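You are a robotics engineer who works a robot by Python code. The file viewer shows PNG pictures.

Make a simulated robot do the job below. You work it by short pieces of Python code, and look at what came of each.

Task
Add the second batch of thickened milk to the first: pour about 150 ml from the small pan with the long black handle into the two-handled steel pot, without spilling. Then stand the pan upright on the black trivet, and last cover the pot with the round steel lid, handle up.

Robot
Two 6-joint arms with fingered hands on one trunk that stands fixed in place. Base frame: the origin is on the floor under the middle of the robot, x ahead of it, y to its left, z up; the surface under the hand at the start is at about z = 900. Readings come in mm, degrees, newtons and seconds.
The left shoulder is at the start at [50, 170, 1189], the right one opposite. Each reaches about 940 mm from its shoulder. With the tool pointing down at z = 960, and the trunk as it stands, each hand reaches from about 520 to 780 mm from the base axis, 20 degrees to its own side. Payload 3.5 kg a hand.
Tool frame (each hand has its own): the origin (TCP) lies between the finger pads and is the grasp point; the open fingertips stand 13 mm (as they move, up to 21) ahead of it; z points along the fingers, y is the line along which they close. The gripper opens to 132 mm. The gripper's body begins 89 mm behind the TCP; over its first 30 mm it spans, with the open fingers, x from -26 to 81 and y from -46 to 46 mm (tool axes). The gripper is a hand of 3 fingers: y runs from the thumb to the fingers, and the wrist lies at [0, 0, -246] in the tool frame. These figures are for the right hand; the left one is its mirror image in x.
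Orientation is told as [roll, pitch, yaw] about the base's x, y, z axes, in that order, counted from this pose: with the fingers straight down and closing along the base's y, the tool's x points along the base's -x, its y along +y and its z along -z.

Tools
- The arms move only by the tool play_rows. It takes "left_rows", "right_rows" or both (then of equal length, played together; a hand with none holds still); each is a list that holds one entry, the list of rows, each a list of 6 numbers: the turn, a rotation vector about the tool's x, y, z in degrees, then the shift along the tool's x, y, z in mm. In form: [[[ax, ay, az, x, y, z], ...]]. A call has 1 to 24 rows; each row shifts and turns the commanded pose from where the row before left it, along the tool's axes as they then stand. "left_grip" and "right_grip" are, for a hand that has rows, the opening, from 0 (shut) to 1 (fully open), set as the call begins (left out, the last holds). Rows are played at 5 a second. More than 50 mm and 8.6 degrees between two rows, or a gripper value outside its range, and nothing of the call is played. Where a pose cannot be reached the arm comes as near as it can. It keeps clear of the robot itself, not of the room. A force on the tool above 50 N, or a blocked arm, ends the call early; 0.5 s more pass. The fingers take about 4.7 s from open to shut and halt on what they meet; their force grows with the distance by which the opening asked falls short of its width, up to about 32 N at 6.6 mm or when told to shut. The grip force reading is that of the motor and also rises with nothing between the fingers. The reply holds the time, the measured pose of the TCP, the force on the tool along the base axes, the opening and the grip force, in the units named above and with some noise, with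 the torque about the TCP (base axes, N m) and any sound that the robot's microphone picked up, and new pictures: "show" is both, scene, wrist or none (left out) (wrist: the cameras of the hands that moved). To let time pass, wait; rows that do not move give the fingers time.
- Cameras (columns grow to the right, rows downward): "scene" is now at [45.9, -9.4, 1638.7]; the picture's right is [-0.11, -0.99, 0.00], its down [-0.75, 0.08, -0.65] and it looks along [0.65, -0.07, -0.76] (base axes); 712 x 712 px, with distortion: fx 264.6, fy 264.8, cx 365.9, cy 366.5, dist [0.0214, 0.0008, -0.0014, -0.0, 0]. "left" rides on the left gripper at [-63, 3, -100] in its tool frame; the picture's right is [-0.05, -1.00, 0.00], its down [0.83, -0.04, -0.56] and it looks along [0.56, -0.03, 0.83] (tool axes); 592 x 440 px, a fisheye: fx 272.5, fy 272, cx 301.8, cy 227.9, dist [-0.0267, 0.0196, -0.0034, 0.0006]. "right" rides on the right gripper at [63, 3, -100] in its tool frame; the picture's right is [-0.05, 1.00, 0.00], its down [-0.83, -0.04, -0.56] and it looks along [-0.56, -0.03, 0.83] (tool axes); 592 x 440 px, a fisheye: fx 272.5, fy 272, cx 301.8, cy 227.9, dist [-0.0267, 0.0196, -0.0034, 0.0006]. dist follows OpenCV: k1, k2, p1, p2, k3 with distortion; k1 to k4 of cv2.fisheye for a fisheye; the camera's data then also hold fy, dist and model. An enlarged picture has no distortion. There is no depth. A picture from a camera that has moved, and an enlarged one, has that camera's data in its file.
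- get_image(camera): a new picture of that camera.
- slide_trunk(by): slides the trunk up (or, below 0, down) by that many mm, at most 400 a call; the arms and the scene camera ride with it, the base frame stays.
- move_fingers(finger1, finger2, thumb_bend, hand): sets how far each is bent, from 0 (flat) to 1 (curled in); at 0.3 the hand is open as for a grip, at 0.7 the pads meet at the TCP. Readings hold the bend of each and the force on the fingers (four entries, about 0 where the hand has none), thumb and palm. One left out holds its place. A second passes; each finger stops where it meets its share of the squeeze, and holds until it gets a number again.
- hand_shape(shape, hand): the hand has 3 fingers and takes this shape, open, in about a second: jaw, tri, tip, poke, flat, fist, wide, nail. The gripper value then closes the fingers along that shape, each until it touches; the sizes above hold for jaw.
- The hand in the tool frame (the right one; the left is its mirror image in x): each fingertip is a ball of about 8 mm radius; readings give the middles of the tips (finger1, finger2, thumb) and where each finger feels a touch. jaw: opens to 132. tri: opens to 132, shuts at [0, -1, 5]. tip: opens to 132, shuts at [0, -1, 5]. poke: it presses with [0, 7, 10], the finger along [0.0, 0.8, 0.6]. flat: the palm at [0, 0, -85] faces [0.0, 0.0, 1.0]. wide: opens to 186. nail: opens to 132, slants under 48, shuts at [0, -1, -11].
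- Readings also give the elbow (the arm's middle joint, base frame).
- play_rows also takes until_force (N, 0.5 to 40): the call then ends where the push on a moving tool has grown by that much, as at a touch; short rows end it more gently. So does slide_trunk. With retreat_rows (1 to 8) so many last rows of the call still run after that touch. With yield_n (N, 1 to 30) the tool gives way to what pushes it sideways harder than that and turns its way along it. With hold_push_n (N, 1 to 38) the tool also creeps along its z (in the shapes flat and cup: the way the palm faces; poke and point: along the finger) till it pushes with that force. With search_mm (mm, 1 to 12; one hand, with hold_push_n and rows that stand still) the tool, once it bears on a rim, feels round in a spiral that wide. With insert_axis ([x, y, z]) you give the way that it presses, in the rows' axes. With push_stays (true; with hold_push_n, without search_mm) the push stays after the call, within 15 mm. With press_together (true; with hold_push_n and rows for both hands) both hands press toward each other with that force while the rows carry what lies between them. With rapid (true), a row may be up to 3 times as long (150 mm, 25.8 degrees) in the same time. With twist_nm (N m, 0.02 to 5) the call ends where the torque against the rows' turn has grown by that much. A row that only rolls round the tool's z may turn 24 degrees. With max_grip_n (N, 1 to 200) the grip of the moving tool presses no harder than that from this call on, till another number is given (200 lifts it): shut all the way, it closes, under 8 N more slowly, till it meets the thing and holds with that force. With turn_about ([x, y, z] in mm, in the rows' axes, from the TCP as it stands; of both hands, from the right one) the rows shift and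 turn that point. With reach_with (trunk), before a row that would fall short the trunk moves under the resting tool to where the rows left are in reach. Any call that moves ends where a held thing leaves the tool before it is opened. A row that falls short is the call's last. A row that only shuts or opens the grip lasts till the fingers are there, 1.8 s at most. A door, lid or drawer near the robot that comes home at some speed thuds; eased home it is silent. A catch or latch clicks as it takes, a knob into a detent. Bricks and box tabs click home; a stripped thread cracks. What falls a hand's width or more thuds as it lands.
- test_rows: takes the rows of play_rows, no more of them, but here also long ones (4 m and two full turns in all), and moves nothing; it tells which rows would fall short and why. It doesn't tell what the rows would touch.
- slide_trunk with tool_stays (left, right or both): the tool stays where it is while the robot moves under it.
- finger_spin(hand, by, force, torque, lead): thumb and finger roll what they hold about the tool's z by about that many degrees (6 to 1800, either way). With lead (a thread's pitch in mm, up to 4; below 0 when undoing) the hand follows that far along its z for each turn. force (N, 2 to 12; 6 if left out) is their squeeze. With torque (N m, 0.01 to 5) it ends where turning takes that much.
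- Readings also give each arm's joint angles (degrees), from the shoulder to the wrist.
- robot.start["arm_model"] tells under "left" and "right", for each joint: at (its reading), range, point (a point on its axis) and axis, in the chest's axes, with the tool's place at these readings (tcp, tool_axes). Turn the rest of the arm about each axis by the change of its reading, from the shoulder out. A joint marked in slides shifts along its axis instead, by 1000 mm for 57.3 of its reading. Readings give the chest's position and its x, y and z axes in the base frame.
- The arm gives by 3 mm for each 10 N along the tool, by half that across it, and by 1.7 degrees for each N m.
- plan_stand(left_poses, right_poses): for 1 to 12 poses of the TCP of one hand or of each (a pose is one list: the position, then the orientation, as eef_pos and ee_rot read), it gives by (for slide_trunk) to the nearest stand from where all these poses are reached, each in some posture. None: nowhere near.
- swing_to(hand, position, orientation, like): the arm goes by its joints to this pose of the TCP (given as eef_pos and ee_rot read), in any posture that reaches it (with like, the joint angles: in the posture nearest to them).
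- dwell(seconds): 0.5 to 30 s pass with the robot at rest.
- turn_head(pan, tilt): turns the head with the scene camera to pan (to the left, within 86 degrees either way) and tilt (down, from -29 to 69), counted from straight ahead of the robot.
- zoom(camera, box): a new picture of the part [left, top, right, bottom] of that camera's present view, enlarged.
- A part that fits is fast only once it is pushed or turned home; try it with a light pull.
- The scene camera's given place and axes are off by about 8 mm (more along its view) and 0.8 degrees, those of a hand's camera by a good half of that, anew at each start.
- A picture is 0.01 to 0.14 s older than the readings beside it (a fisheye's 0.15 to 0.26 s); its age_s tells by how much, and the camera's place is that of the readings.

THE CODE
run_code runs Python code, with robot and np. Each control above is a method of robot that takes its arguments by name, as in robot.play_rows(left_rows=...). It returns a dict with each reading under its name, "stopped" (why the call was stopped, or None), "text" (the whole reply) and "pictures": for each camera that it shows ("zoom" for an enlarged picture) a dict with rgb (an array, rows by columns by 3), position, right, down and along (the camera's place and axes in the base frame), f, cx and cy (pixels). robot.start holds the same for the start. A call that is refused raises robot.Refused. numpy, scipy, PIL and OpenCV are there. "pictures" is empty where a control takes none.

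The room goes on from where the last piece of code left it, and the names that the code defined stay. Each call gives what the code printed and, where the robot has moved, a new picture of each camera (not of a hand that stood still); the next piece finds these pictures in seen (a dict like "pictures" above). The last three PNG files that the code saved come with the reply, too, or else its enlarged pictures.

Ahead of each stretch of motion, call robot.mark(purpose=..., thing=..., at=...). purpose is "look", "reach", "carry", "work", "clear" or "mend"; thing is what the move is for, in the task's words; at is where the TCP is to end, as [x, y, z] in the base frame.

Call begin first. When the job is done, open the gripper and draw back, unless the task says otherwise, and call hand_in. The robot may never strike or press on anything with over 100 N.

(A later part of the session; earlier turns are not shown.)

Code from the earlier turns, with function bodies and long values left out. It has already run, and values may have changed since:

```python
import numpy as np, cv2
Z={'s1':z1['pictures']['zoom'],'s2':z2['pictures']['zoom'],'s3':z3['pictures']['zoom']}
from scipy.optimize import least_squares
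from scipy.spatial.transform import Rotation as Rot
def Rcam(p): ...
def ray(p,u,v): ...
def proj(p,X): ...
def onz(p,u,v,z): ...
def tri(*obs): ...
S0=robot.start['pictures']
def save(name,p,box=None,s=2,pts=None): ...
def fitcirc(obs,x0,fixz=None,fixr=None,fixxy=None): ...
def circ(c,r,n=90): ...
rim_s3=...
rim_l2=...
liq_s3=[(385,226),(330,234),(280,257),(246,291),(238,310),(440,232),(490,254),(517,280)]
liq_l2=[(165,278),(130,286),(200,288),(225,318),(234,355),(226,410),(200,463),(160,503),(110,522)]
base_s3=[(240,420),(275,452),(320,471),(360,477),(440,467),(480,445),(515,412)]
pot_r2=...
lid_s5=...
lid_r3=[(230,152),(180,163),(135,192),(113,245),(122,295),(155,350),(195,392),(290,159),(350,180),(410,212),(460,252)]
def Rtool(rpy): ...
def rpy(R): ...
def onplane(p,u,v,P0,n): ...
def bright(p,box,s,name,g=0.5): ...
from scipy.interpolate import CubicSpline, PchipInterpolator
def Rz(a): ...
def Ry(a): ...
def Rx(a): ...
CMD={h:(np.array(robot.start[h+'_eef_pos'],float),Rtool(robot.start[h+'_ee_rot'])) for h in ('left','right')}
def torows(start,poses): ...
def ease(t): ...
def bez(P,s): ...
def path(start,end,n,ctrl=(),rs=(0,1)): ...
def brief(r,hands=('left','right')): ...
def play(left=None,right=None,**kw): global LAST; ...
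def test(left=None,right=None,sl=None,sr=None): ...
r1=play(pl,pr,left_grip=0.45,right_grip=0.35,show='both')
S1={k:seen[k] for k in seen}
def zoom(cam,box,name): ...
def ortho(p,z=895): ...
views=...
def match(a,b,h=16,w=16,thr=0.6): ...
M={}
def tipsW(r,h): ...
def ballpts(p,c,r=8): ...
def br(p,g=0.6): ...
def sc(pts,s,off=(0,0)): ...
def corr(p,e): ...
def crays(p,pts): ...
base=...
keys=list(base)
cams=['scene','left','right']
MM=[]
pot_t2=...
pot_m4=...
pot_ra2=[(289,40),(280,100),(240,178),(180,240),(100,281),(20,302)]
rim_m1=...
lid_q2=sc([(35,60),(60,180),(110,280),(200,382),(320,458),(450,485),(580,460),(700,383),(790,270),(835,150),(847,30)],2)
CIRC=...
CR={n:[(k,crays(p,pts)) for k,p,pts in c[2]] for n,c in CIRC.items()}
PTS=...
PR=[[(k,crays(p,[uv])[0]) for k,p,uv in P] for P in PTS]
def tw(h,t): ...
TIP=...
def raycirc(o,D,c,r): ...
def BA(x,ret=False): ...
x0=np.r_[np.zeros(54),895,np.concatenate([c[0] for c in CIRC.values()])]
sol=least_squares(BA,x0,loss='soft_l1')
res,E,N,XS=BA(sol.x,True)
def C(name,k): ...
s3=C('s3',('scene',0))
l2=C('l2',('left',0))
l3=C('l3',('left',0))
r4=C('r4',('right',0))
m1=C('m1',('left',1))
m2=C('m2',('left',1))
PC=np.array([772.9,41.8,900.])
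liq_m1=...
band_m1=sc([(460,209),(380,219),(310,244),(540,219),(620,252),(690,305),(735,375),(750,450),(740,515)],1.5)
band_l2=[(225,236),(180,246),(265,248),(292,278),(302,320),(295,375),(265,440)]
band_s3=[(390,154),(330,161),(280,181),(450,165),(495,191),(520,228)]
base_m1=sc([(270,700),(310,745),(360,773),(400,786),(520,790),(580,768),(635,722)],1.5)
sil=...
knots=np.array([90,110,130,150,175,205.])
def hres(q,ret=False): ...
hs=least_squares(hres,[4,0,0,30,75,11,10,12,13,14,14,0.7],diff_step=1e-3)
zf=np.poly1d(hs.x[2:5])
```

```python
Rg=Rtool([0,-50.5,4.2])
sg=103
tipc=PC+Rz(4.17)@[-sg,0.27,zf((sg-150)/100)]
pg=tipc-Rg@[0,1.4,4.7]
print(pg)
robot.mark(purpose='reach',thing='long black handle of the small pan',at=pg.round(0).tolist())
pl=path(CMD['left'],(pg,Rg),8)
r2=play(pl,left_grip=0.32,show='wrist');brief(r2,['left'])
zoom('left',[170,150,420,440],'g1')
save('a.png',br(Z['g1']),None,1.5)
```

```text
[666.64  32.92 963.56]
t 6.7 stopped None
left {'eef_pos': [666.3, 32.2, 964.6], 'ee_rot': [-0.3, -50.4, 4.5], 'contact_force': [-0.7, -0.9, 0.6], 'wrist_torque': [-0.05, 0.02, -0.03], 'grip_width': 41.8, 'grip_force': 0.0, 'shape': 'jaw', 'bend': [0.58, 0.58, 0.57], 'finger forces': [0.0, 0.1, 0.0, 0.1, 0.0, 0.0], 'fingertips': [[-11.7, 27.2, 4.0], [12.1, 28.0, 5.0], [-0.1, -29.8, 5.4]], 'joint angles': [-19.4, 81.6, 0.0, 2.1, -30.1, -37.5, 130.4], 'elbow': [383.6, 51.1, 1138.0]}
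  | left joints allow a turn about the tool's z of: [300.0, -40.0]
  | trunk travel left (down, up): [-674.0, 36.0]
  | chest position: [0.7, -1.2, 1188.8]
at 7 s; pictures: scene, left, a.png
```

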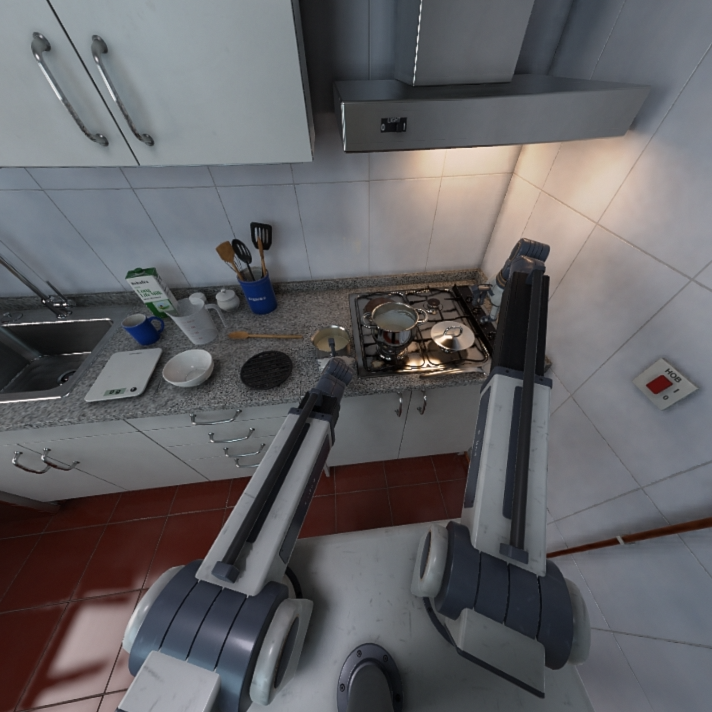

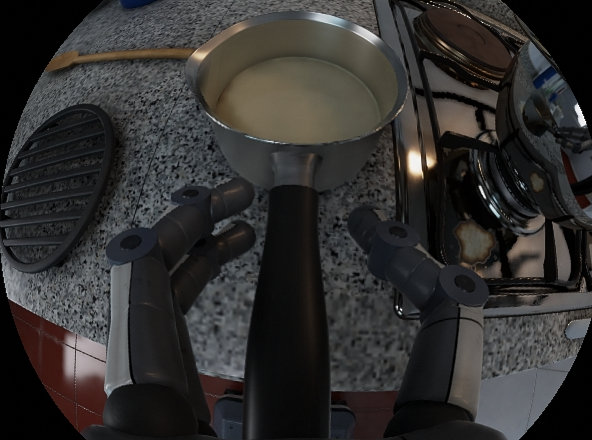

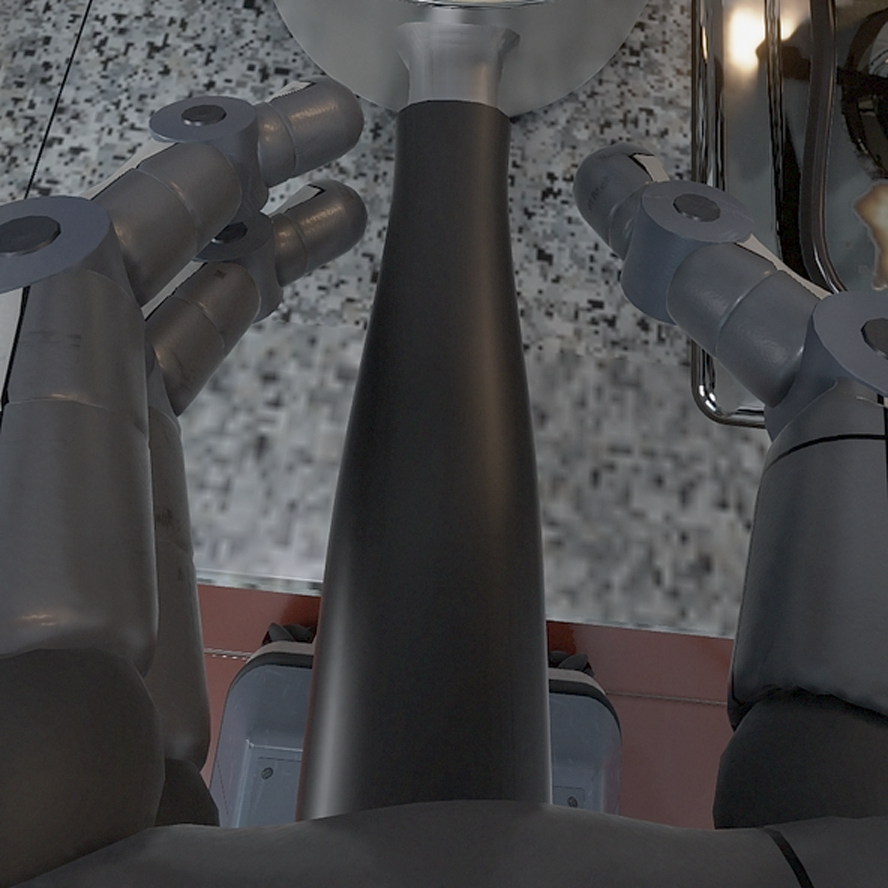

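```python
PB=[170,0,425,215]
zoom('left',PB,'p0')
r3=play([CMD['left']]*8,left_grip=0.0,show='wrist');brief(r3,['left'])
zoom('left',PB,'p1');zoom('left',[200,140,400,300],'g2')
save('a.png',Z['p0'],None,2);save('b.png',Z['p1'],None,2);save('c.png',br(Z['g2']),None,1.5)
```

```text
t 9.7 stopped None
left {'eef_pos': [666.4, 32.4, 964.9], 'ee_rot': [0.2, -50.6, 4.2], 'contact_force': [-1.0, 0.7, 0.5], 'mean force': [-0.32, 0.41, 0.07], 'wrist_torque': [0.13, -0.09, 0.13], 'grip_width': 15.1, 'grip_force': 31.9, 'shape': 'jaw', 'bend': [0.65, 0.65, 0.66], 'finger forces': [16.4, 15.3, 0.1, 0.0, 28.9, 0.0], 'fingertips': [[-12.1, 15.9, 4.4], [12.2, 16.6, 4.1], [0.7, -15.2, 2.6]], 'touch': [[-7.2, 14.0, 13.3], [9.4, 12.4, 2.3], [-0.8, -9.7, 3.9]], 'joint angles': [-19.7, 81.6, 0.0, 2.2, -31.1, -37.8, 131.2], 'elbow': [383.6, 54.3, 1138.9]}
  | left joints allow a turn about the tool's z of: [300.0, -40.0]
  | trunk travel left (down, up): [-674.0, 36.0]
  | chest position: [0.7, -1.1, 1188.8]
at 10 s; pictures: scene, left, a.png, b.png, c.png
```

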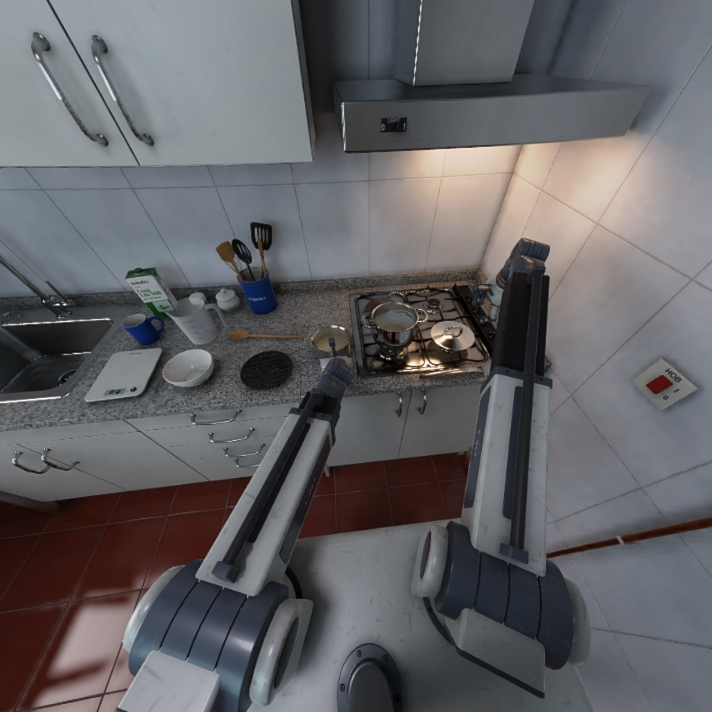

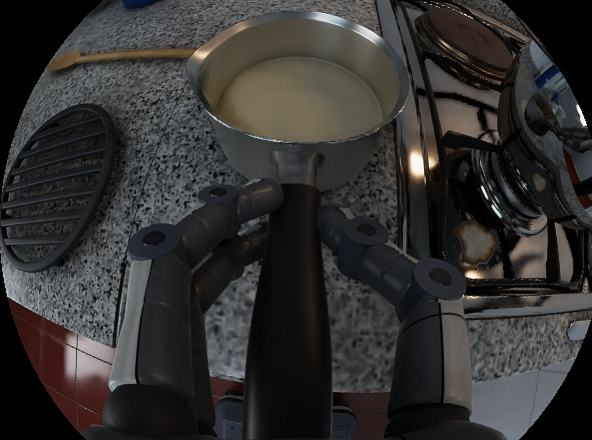

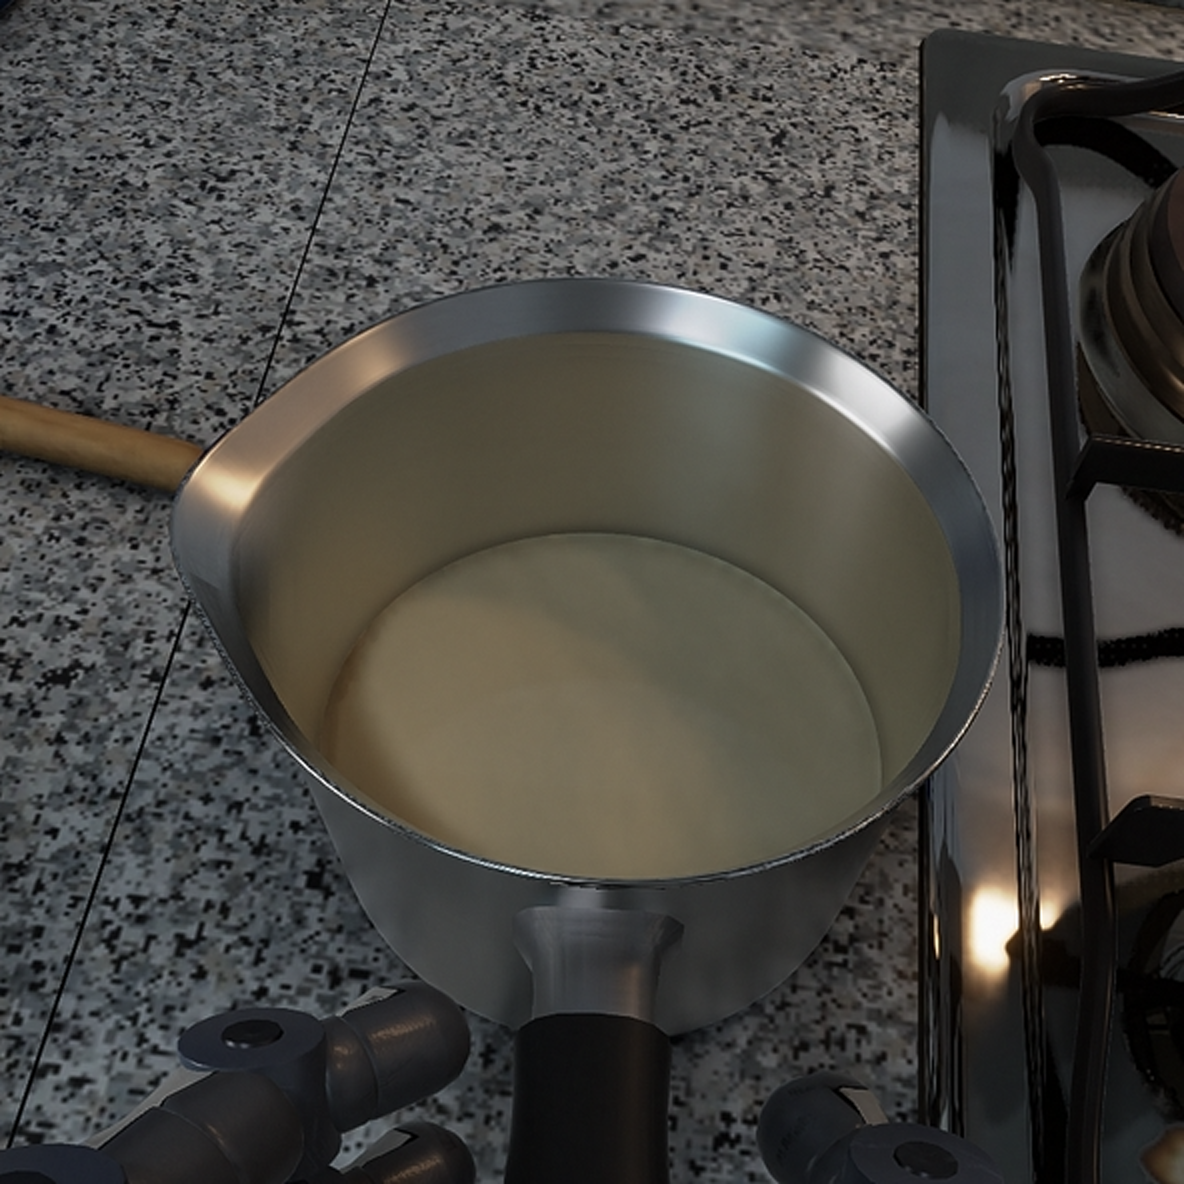

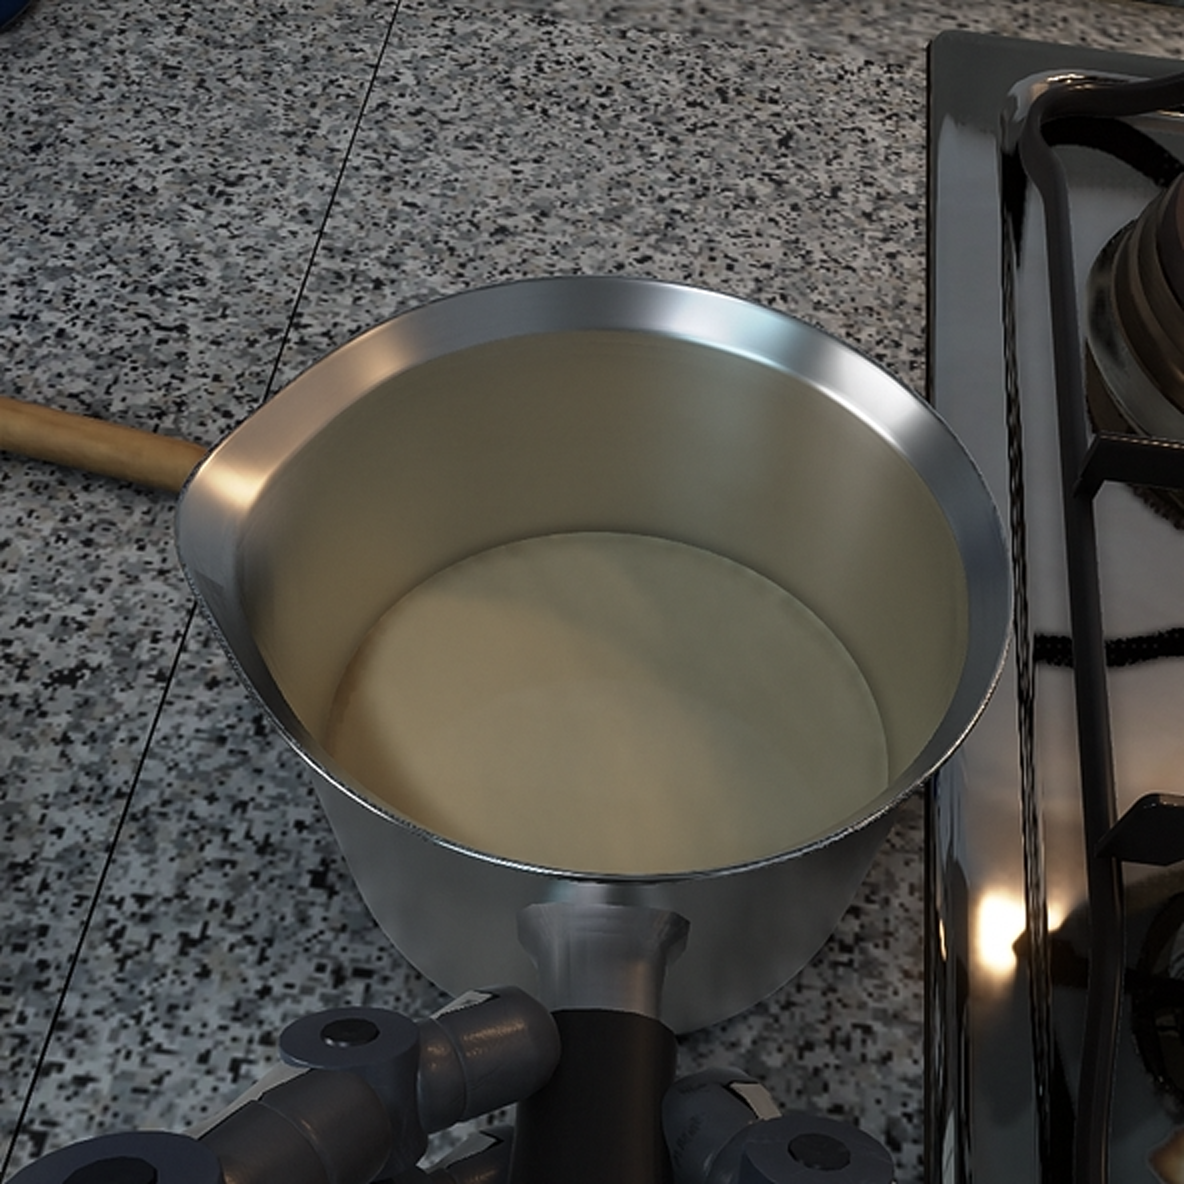

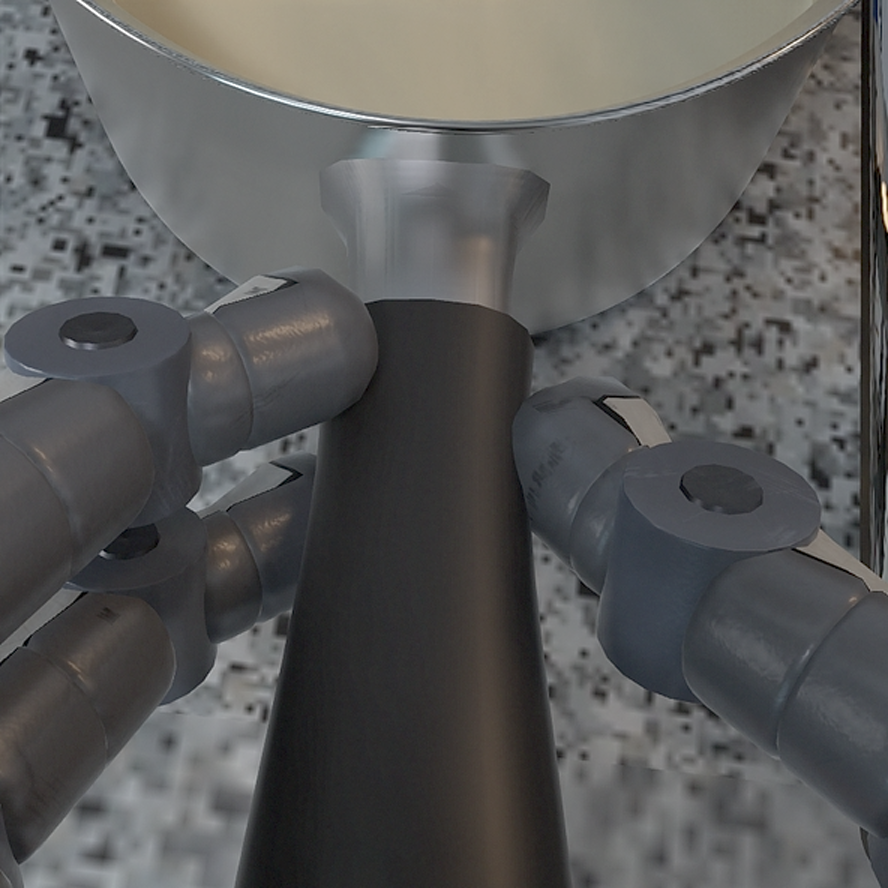

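```python
robot.mark(purpose='carry',thing='small pan with the long black handle',at=(pg+[0,0,40]).round(0).tolist())
pl=path(CMD['left'],(pg+[0,0,40],Rg),7)
r4_=play(pl+[pl[-1]]*5,show='wrist');brief(r4_,['left'])
zoom('left',PB,'p2');zoom('scene',[300,310,370,380],'u1')
save('a.png',Z['p2'],None,2);save('b.png',Z['u1'],None,1)
```

```text
t 12.2 stopped None
left {'eef_pos': [667.1, 31.9, 1004.2], 'ee_rot': [-0.2, -50.2, 4.4], 'contact_force': [-0.4, 0.1, -5.9], 'mean force': [-0.09, -0.08, -6.07], 'wrist_torque': [-0.07, 0.55, 0.02], 'grip_width': 13.9, 'grip_force': 32.2, 'shape': 'jaw', 'bend': [0.67, 0.65, 0.66], 'finger forces': [14.3, 20.8, 0.0, 0.0, 28.6, 5.3], 'fingertips': [[-11.6, 13.9, 5.4], [12.2, 16.6, 4.1], [-0.5, -14.3, 3.2]], 'touch': [[-7.1, 11.8, 12.5], [8.3, 12.8, 4.3], [-0.5, -9.0, 4.1]], 'joint angles': [-19.4, 86.7, 0.0, 1.9, -27.2, -42.2, 126.6], 'elbow': [382.4, 53.8, 1170.7]}
  | left joints allow a turn about the tool's z of: [300.0, -40.0]
  | trunk travel left (down, up): [-674.0, 36.0]
  | chest position: [1.4, -0.5, 1189.0]
at 12 s; pictures: scene, left, a.png, b.png
```

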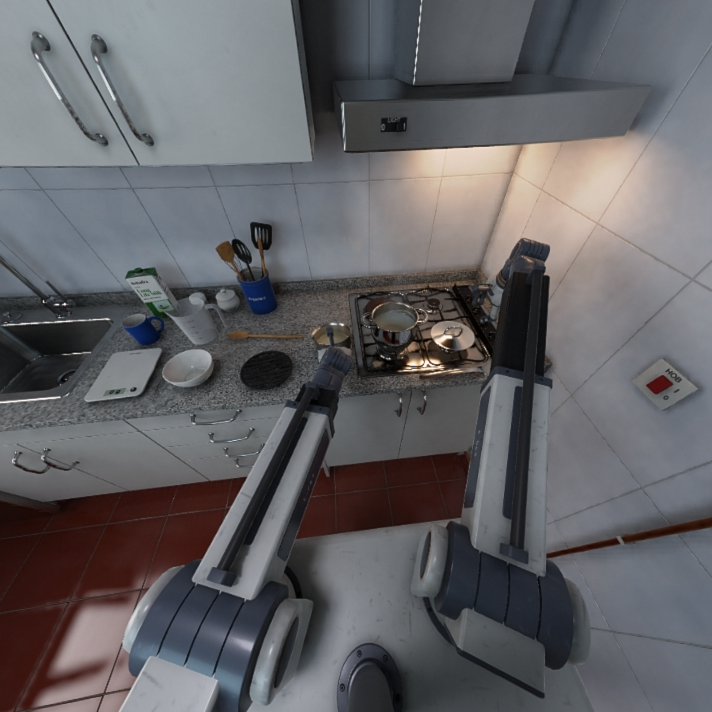

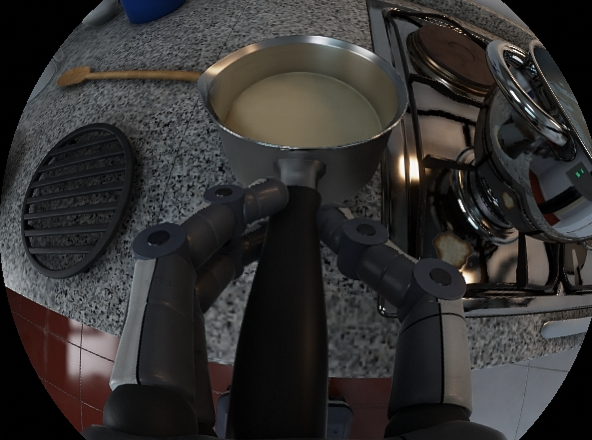

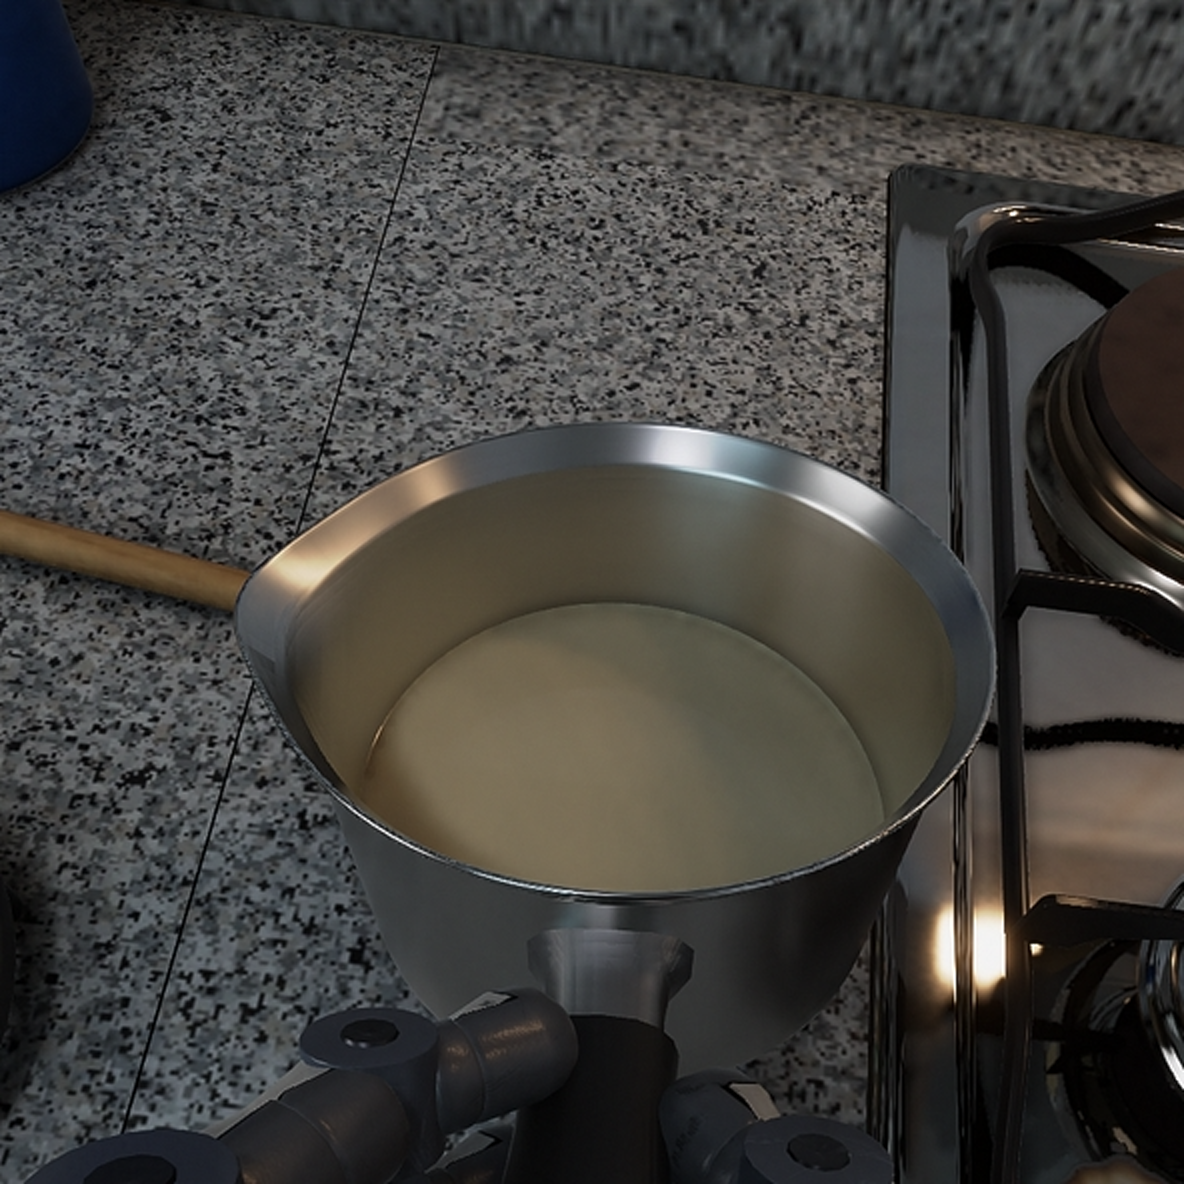

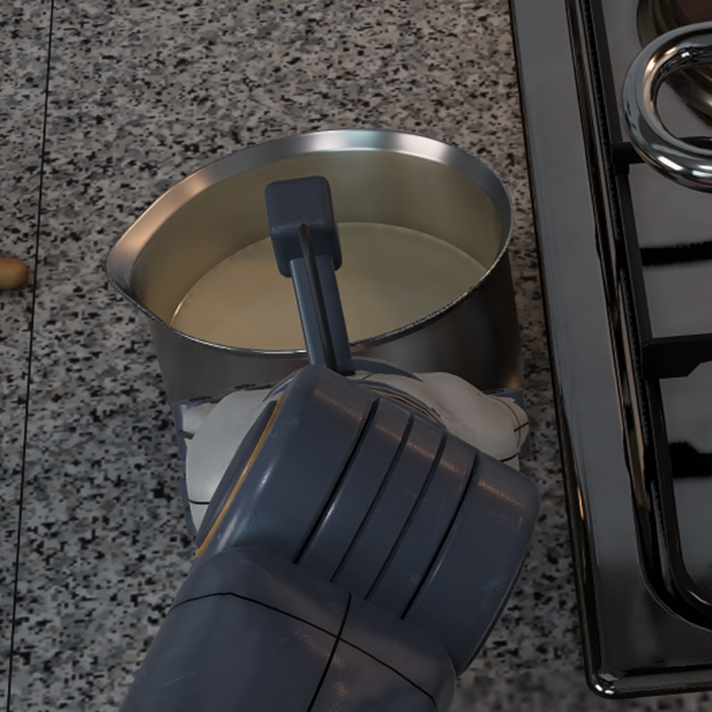

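```python
phi=np.radians(np.arange(0,360,0.5))
def bump(ph,sig=19): return np.exp(-(((np.degrees(ph)-90+180)%360-180)/sig)**2)
def curve(r,amp,z,dz=0,sig=19):
    b=bump(phi,sig);rr=r+amp*b;return np.c_[rr*np.cos(phi),rr*np.sin(phi),z+dz*b]
def dcurve(p,pts,X):
    # signed distance (mm) of rays from closed curve X; positive = outside in image
    out=[];cen=X.mean(0)
    for uv in pts:
        o,d=ray(p,*uv);V=X-o;P=V-np.outer(V@d,d);i=np.argmin((P**2).sum(1))
        t=P[(i+1)%len(P)]-P[i-1];t/=np.linalg.norm(t);n=np.cross(t,d)
        pc=(cen-o)-((cen-o)@d)*d
        if n@(P[i]-pc)<0:n=-n
        out.append(-P[i]@n)
    return np.array(out)
rim_p0=sc([(600,278),(500,286),(400,314),(320,356),(250,410),(200,460),(177,495),(169,530),(176,570),(200,620),(240,690),(300,770),(380,826),(480,868),(600,885),(700,879),(800,856),(880,815),(950,752),(995,670),(1006,590),(990,515),(940,430),(870,368),(790,321),(700,290)],2)
band_p0=sc([(600,332),(500,340),(420,365),(340,408),(700,343),(790,378),(860,425),(920,495),(958,580),(958,650)],2)
liq_p0=sc([(585,532),(520,539),(450,563),(390,601),(345,660),(660,540),(730,565),(800,612),(850,668),(878,735),(882,780)],2)
p0c=corr(Z['p0'],E['left'])
def W(X,p,R): return p+X@R.T
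def fm(q):
    R=Rz(4.17+q[3])@Ry(q[4])@Rx(q[5]);p=PC+q[:3]
    return np.r_[dcurve(p0c,rim_p0,W(curve(68,q[6],69.7,q[7],q[8]),p,R))-0.6,dcurve(p0c,band_p0,W(curve(q[9],q[6]*0.75,q[10],0,q[8]),p,R)),
       dcurve(s3,band_s3,W(curve(q[9],q[6]*0.75,q[10],0,q[8]),PC,Rz(4.17))),dcurve(l2,band_l2,W(curve(q[9],q[6]*0.75,q[10],0,q[8]),PC,Rz(4.17))),
       dcurve(s3,[(183,268),(190,292)],W(curve(68,q[6],69.7,q[7],q[8]),PC,Rz(4.17)))-0.6,dcurve(l2,[(32,428),(40,395),(36,455)],W(curve(68,q[6],69.7,q[7],q[8]),PC,Rz(4.17)))-0.6,q[:3]*0.15,q[3:6]*0.7]
s=least_squares(fm,[0,0,0,0,0,0,7.4,0,19,64,64]);print(s.x,np.sqrt(np.mean(s.fun**2)))
q=s.x;RIM=curve(68,q[6],69.7,q[7],q[8]);BAND=curve(q[9],q[6]*.75,q[10],0,q[8]);mq=q.copy()
Rp0=Rz(4.17+q[3])@Ry(q[4])@Rx(q[5]);pp0=PC+q[:3]
s=least_squares(lambda a:dcurve(p0c,liq_p0,W(curve(a[0],0,a[1]),pp0,Rp0)),[63,24]);print('liq r,z',s.x,np.sqrt(np.mean(s.fun**2)))
HP=np.array([[-103,0.27,60.6]])
def pose(r,h='left'): return np.array(r[h+'_eef_pos'],float),Rtool(r[h+'_ee_rot'])
def campose_tool(p,h='left'):
    # tool pose from the (nominal) camera pose
    Ct,ct=CAMT[h];R=Rcam(p).T@Ct;return p['position']-R@ct,R
CAMT={}
for h in ('left','right'):
    p_,R_=pose(r1,h);c=r1['pictures'][h];CAMT[h]=(Rcam(c)@R_,R_.T@(c['position']-p_));print(h,CAMT[h])
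def fitpan(pic,rim,band,init=None):
    pc=corr(pic,E['left']);pt,Rt=campose_tool(pic)
    t0,Q0=init
    def f(q):
        R=Rt@Q0@Rot.from_rotvec(q[3:],degrees=True).as_matrix();p=pt+Rt@(t0+q[:3])
        g=Rt.T@(W(HP,p,R)[0]-pt)
        return np.r_[dcurve(pc,rim,W(RIM,p,R))-0.6,dcurve(pc,band,W(BAND,p,R)),(g-[0.5,1,4.5])*0.2]
    s=least_squares(f,np.zeros(6));q=s.x
    Q=Q0@Rot.from_rotvec(q[3:],degrees=True).as_matrix();t=t0+q[:3]
    print('rms',np.sqrt(np.mean(s.fun**2)).round(2),'change',q,'grip pt',t+Q@HP[0],'tail',t+Q@[-195,0,86.5],'world',pt+Rt@t,Rot.from_matrix(Rt@Q).as_euler('xyz',degrees=True))
    return t,Q
pt,Rt=campose_tool(Z['p0']);G0=(Rt.T@(pp0-pt),Rt.T@Rp0)
fitpan(Z['p0'],rim_p0,band_p0,G0)
rim_p2=sc([(620,421),(520,431),(430,458),(350,498),(290,543),(252,575),(238,600),(235,625),(248,665),(280,720),(330,788),(400,840),(500,883),(620,902),(720,895),(810,871),(890,829),(955,770),(990,710),(996,650),(975,583),(920,518),(850,474),(770,441),(700,426)],2)
band_p2=sc([(620,465),(530,474),(450,498),(380,535),(720,474),(800,501),(870,543),(925,595),(956,660)],2)
G2=fitpan(Z['p2'],rim_p2,band_p2,G0)
```

```text
[ 0.6   0.52 -0.23 -0.36  0.21 -0.2   6.98 -0.18 18.05 63.45 64.95] 0.3012126025470912
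liq r,z [63.36 23.84] 0.31680413446895006
left (array([[-0.05, -1.  , -0.  ],
       [ 0.83, -0.04, -0.56],
       [ 0.56, -0.03,  0.83]]), array([ -62.21,    2.15, -101.13]))
right (array([[-0.05,  1.  ,  0.  ],
       [-0.83, -0.04, -0.56],
       [-0.56, -0.03,  0.83]]), array([  61.05,    3.72, -100.04]))
rms 0.28 change [ 0.   -0.03  0.04 -0.01  0.    0.04] grip pt [1.04 3.61 4.28] tail [ 39.28   3.82 -83.31] world [773.53  42.32 899.74] [-0.21  0.21  3.85]
rms 0.38 change [16.83 -6.76  2.02 -2.27  8.24 -1.45] grip pt [0.81 2.1  5.01] tail [ 26.13   5.95 -87.07] world [762.72  36.38 924.88] [-2.52  8.68  2.34]
at 12 s; pictures: none, as the robot has not moved
```

```python
POT=np.array([765.0,-184.4,1055.1]);POTR=77.35
t2=C('t2',('scene',1));m4=C('m4',('left',1));r2c=C('r2',('right',0))
print('pot handles',onz(t2,*sc([(20,470)],1.5)[0],1042),onz(t2,*sc([(1040,420)],1.5)[0],1042),onz(r2c,511,285,1042))
# inner volume grid
g=np.arange(-76,76.01,1.0);zz=np.arange(0.25,69.7,0.5)
X3,Y3,Z3=np.meshgrid(g,g,zz,indexing='ij');R3=np.hypot(X3,Y3);B3=bump(np.arctan2(Y3,X3),18)
def inner(zb=2.5,fil=3,spout=True):
    r=63.4+np.clip(Z3-65,0,9)*0.95
    if spout:r=r+B3*7*np.clip((Z3-45)/24.7,0,1)**1.4
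    dz=np.clip(fil-(Z3-zb),0,fil);r=r-(fil-np.sqrt(fil**2-dz**2))
    m=(R3<r)&(Z3>zb);return np.c_[X3[m],Y3[m],Z3[m]]
VOX=inner();dv=0.5/1000
print('V0',(VOX[:,2]<24).sum()*dv)
for th in range(30,68,3):
    n=np.array([0,-np.sin(np.radians(th)),np.cos(np.radians(th))]);h=VOX@n
    print(th,[round((h<n@l).sum()*dv) for l in ([0,63.4,69.7],[0,68,69.7],[0,63.4,65],[0,68.6,65],[0,75,69.5])])
ph=np.radians(np.arange(0,360,4))
OUT=np.concatenate([np.c_[r*np.cos(ph),r*np.sin(ph),np.full(len(ph),z)] for r,z in [(10,0),(20,0),(30,0),(40,0),(50,0),(58,0)]+[(66,z) for z in range(0,66,5)]]+[RIM[::8]])
LIP=np.array([0,75,69.5])
def clear(p,R):
    X=W(OUT,p,R);d=X-POT;rr=np.hypot(d[:,0],d[:,1])
    c1=(np.hypot(rr-POTR,np.maximum(d[:,2],0))-2.2).min()
    dd=np.c_[np.maximum(abs(d[:,0])-48,0),np.maximum(abs(abs(d[:,1])-100)-24,0),np.maximum(d[:,2]+2,0)]
    return min(c1,np.linalg.norm(dd,axis=1).min())
PSI=-30
def pourpose(th,cl=15,off=0):
    R=Rz(PSI)@Rx(-th);u=Rz(PSI)@[0,1,0]
    lo,hi=0,130
    for _ in range(16):
        h=(lo+hi)/2;p=POT+off*u+[0,0,h]-R@LIP
        if clear(p,R)>cl:hi=h
        else:lo=h
    return p,R
def tool(pp,G):
    R=pp[1]@G[1].T;return pp[0]-R@G[0],R
def pan(tp,G): return tp[0]+tp[1]@G[0],tp[1]@G[1]
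for th in (0,15,25,35,40,45,50,55,60):
    pp=pourpose(th);print(th,'lip',pp[0]+pp[1]@LIP,'tcp',tool(pp,G2)[0],rpy(tool(pp,G2)[1]))
st=pan(CMD['left'],G2);en=pourpose(0,22)
n=24;pps=[]
e0=Rot.from_matrix(st[1]).as_euler('xyz',degrees=True)
for i in range(1,n+1):
    t=i/n;s=ease(t);a=1-ease(min(1,t/0.35));y=e0[2]+(PSI-e0[2])*ease(float(np.clip((t-0.15)/0.85,0,1)))
    pps.append((bez([st[0],(775,50,1060),(775,60,1130),(745,-120,1090),en[0]],s),Rot.from_euler('xyz',[e0[0]*a,e0[1]*a,y],degrees=True).as_matrix()))
print([round(clear(*p)) for p in pps]);print(np.array([p[0] for p in pps]).round(0).tolist())
pl=[tool(p,G2) for p in pps];test(pl)
test([tool(pourpose(th),G2) for th in range(3,66,3)],sl=CMD['left'])
```

```text
pot handles [ 768.42  -68.65 1042.  ] [ 757.72 -301.63 1042.  ] [ 757.32  -67.69 1042.  ]
V0 270.9495
30 [390, 358, 333, 299, 308]
33 [341, 308, 290, 255, 259]
36 [298, 265, 252, 218, 217]
39 [260, 228, 219, 186, 181]
42 [226, 195, 191, 158, 150]
45 [199, 165, 165, 135, 124]
48 [172, 142, 144, 113, 101]
51 [149, 120, 125, 95, 82]
54 [128, 101, 108, 79, 65]
57 [110, 83, 92, 65, 50]
60 [93, 68, 78, 53, 38]
63 [78, 55, 66, 42, 27]
66 [65, 43, 54, 32, 19]
0 lip [ 765.  -184.4 1141.8] tcp [ 633.96 -197.78 1136.1 ] [  4.38 -58.89 -31.82]
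15 lip [ 765.   -184.4  1129.92] tcp [ 634.54 -196.78 1144.38] [-23.35 -56.23  -8.27]
25 lip [ 765.   -184.4  1122.47] tcp [ 636.37 -193.61 1149.89] [-38.38 -51.53   3.9 ]
35 lip [ 765.   -184.4  1114.98] tcp [ 639.3  -188.53 1154.53] [-50.21 -45.3   12.77]
40 lip [ 765.   -184.4  1111.13] tcp [ 641.15 -185.33 1156.33] [-55.13 -41.79  16.17]
45 lip [ 765.   -184.4  1107.19] tcp [ 643.24 -181.71 1157.68] [-59.53 -38.1   18.99]
50 lip [ 765.   -184.4  1103.13] tcp [ 645.55 -177.71 1158.53] [-63.5  -34.26  21.34]
55 lip [ 765.   -184.4  1098.91] tcp [ 648.07 -173.35 1158.8 ] [-67.11 -30.3   23.27]
60 lip [ 765.   -184.4  1094.52] tcp [ 650.77 -168.66 1158.44] [-70.44 -26.25  24.85]
[31, 32, 33, 34, 35, 36, 35, 32, 26, 22, 25, 33, 36, 37, 37, 36, 34, 31, 28, 26, 24, 23, 22, 22]
[[763.0, 36.0, 928.0], [764.0, 37.0, 935.0], [765.0, 38.0, 947.0], [766.0, 40.0, 963.0], [767.0, 41.0, 980.0], [768.0, 42.0, 999.0], [769.0, 41.0, 1018.0], [770.0, 38.0, 1036.0], [769.0, 32.0, 1053.0], [768.0, 23.0, 1067.0], [766.0, 9.0, 1078.0], [764.0, -8.0, 1087.0], [760.0, -30.0, 1092.0], [757.0, -54.0, 1094.0], [752.0, -81.0, 1095.0], [748.0, -110.0, 1093.0], [744.0, -138.0, 1091.0], [740.0, -165.0, 1088.0], [736.0, -189.0, 1086.0], [733.0, -210.0, 1083.0], [731.0, -227.0, 1081.0], [729.0, -239.0, 1080.0], [728.0, -247.0, 1080.0], [728.0, -249.0, 1079.0]]
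left_rows max turn 2.4 max shift 24.5
every row is in reach
left fingertips at the last pose, as now bent (base frame): [[650.0, -191.0, 1152.0], [640.0, -183.0, 1132.0], [630.0, -212.0, 1142.0]]
left_rows max turn 33.3 max shift 269.0
every row is in reach
left fingertips at the last pose, as now bent (base frame): [[668.0, -159.0, 1150.0], [648.0, -168.0, 1138.0], [651.0, -175.0, 1170.0]]
at 12 s; pictures: scene
```

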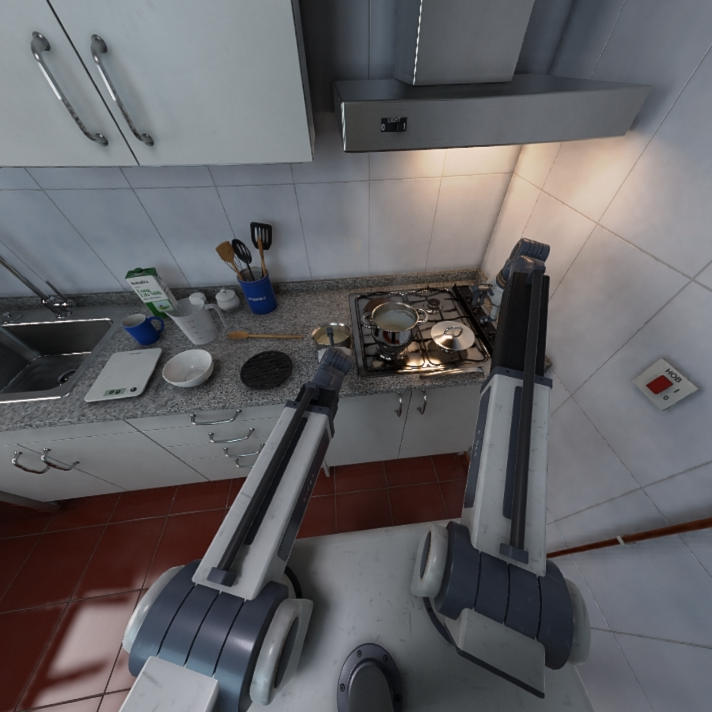

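```python
robot.mark(purpose='carry',thing='small pan to the two-handled steel pot',at=pl[-1][0].round(0).tolist())
r5=play(pl,show='both');brief(r5,['left'])
zoom('left',PB,'p3');zoom('scene',[350,260,460,370],'u2')
def overlay(name,pic,G,extra=(),s=2):
    pc=corr(pic,E['left']);pp=pan(campose_tool(pic),G)
    save(name,pc,None,s,[W(RIM[::10],*pp),W(BAND[::10],*pp),*extra])
overlay('a.png',Z['p3'],G2);save('b.png',Z['u2'],None,1.3)
```

```text
t 18.0 stopped None
left {'eef_pos': [632.8, -197.7, 1144.7], 'ee_rot': [4.6, -58.7, -31.9], 'contact_force': [0.2, 0.6, -6.6], 'wrist_torque': [0.22, 0.5, 0.0], 'grip_width': 13.9, 'grip_force': 32.4, 'shape': 'jaw', 'bend': [0.67, 0.65, 0.66], 'finger forces': [14.4, 21.1, 0.0, 0.0, 29.1, 5.8], 'fingertips': [[-11.8, 13.2, 4.9], [12.2, 16.6, 4.1], [-0.5, -14.3, 3.2]], 'touch': [[-6.9, 12.2, 12.5], [8.3, 12.8, 4.2], [0.4, -8.8, 4.2]], 'joint angles': [-34.8, 99.9, 0.0, 3.8, -10.7, -41.7, 99.6], 'elbow': [363.4, -45.6, 1255.4]}
  | left joints allow a turn about the tool's z of: [270.0, -70.0]
  | trunk travel left (down, up): [-674.0, 36.0]
  | chest position: [1.3, -0.9, 1189.0]
at 18 s; pictures: scene, left, a.png, b.png
```

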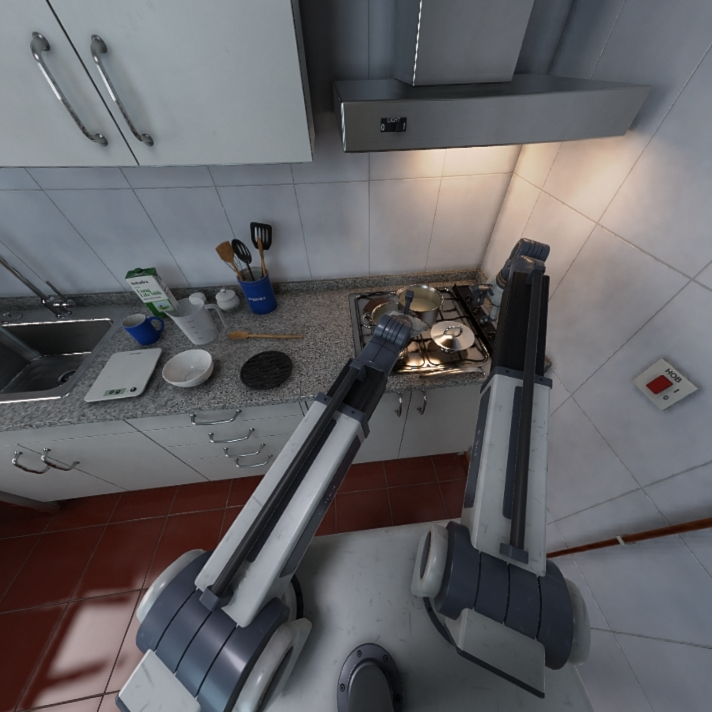

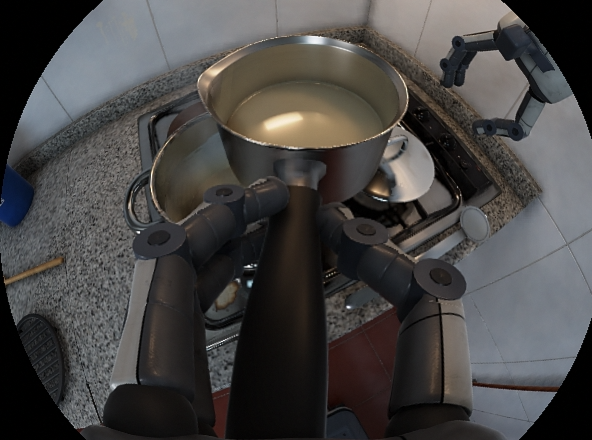

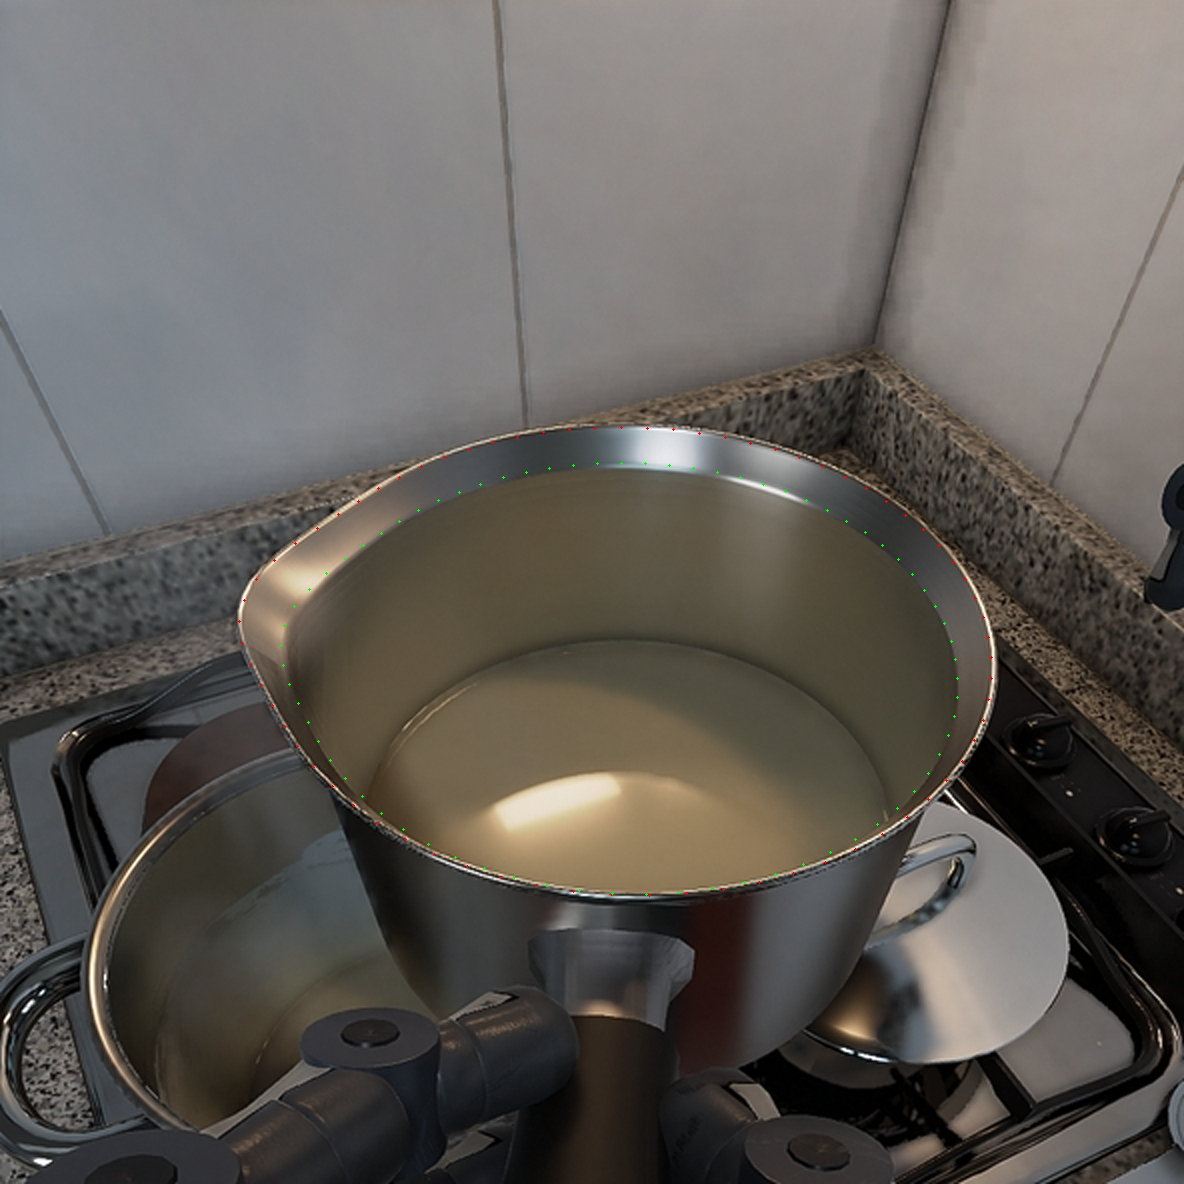

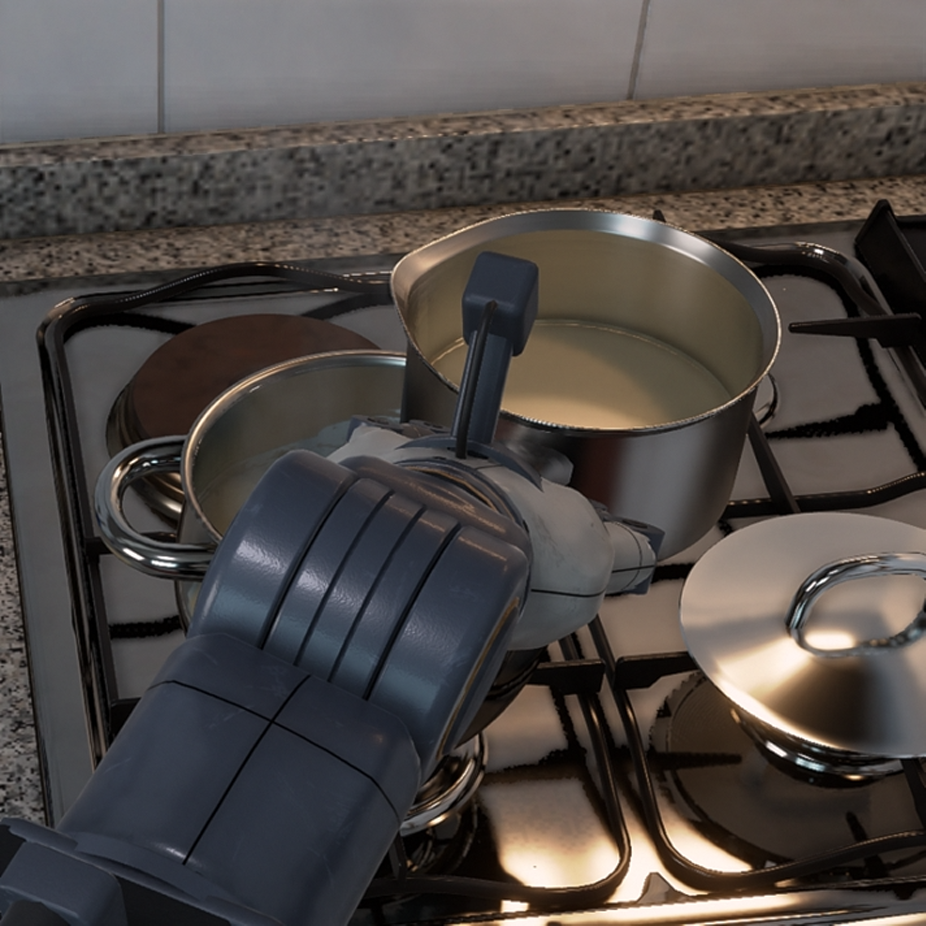

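```python
def tiltpath(a,b,n,G,cl0=15,cl1=15):
    return [tool(pourpose(a+(b-a)*ease(i/n),cl0+(cl1-cl0)*ease(i/n)),G) for i in range(1,n+1)]
pl=tiltpath(0,27,13,G2,22,17)
robot.mark(purpose='work',thing='pour thickened milk from the small pan into the steel pot',at=tool(pourpose(48),G2)[0].round(0).tolist())
r6=play(pl+[pl[-1]]*11,show='both');brief(r6,['left'])
PB2=[150,10,420,230]
zoom('left',PB,'p4');zoom('scene',[350,260,460,370],'u3')
overlay('a.png',Z['p4'],G2,[circ(POT,POTR)]);save('b.png',Z['u3'],None,1.3)
```

```text
t 22.9 stopped None
left {'eef_pos': [636.3, -193.3, 1154.3], 'ee_rot': [-40.7, -50.5, 5.7], 'contact_force': [-0.5, -0.1, -6.9], 'mean force': [0.1, 0.1, -6.43], 'wrist_torque': [0.31, 0.47, 0.01], 'grip_width': 13.8, 'grip_force': 32.0, 'shape': 'jaw', 'bend': [0.67, 0.65, 0.66], 'finger forces': [15.9, 21.8, 0.0, 0.0, 26.3, 5.3], 'fingertips': [[-11.8, 14.3, 5.4], [12.2, 16.6, 4.1], [-0.5, -14.3, 3.2]], 'touch': [[-6.8, 12.5, 13.3], [8.3, 13.0, 4.7], [-1.0, -9.5, 4.0]], 'joint angles': [-26.9, 100.1, 0.0, 3.7, 20.7, -41.6, 94.9], 'elbow': [386.0, -4.6, 1258.1]}
  | left joints allow a turn about the tool's z of: [260.0, -70.0]
  | trunk travel left (down, up): [-674.0, 36.0]
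  | chest position: [1.4, -0.9, 1189.0]
at 23 s; pictures: scene, left, a.png, b.png
```

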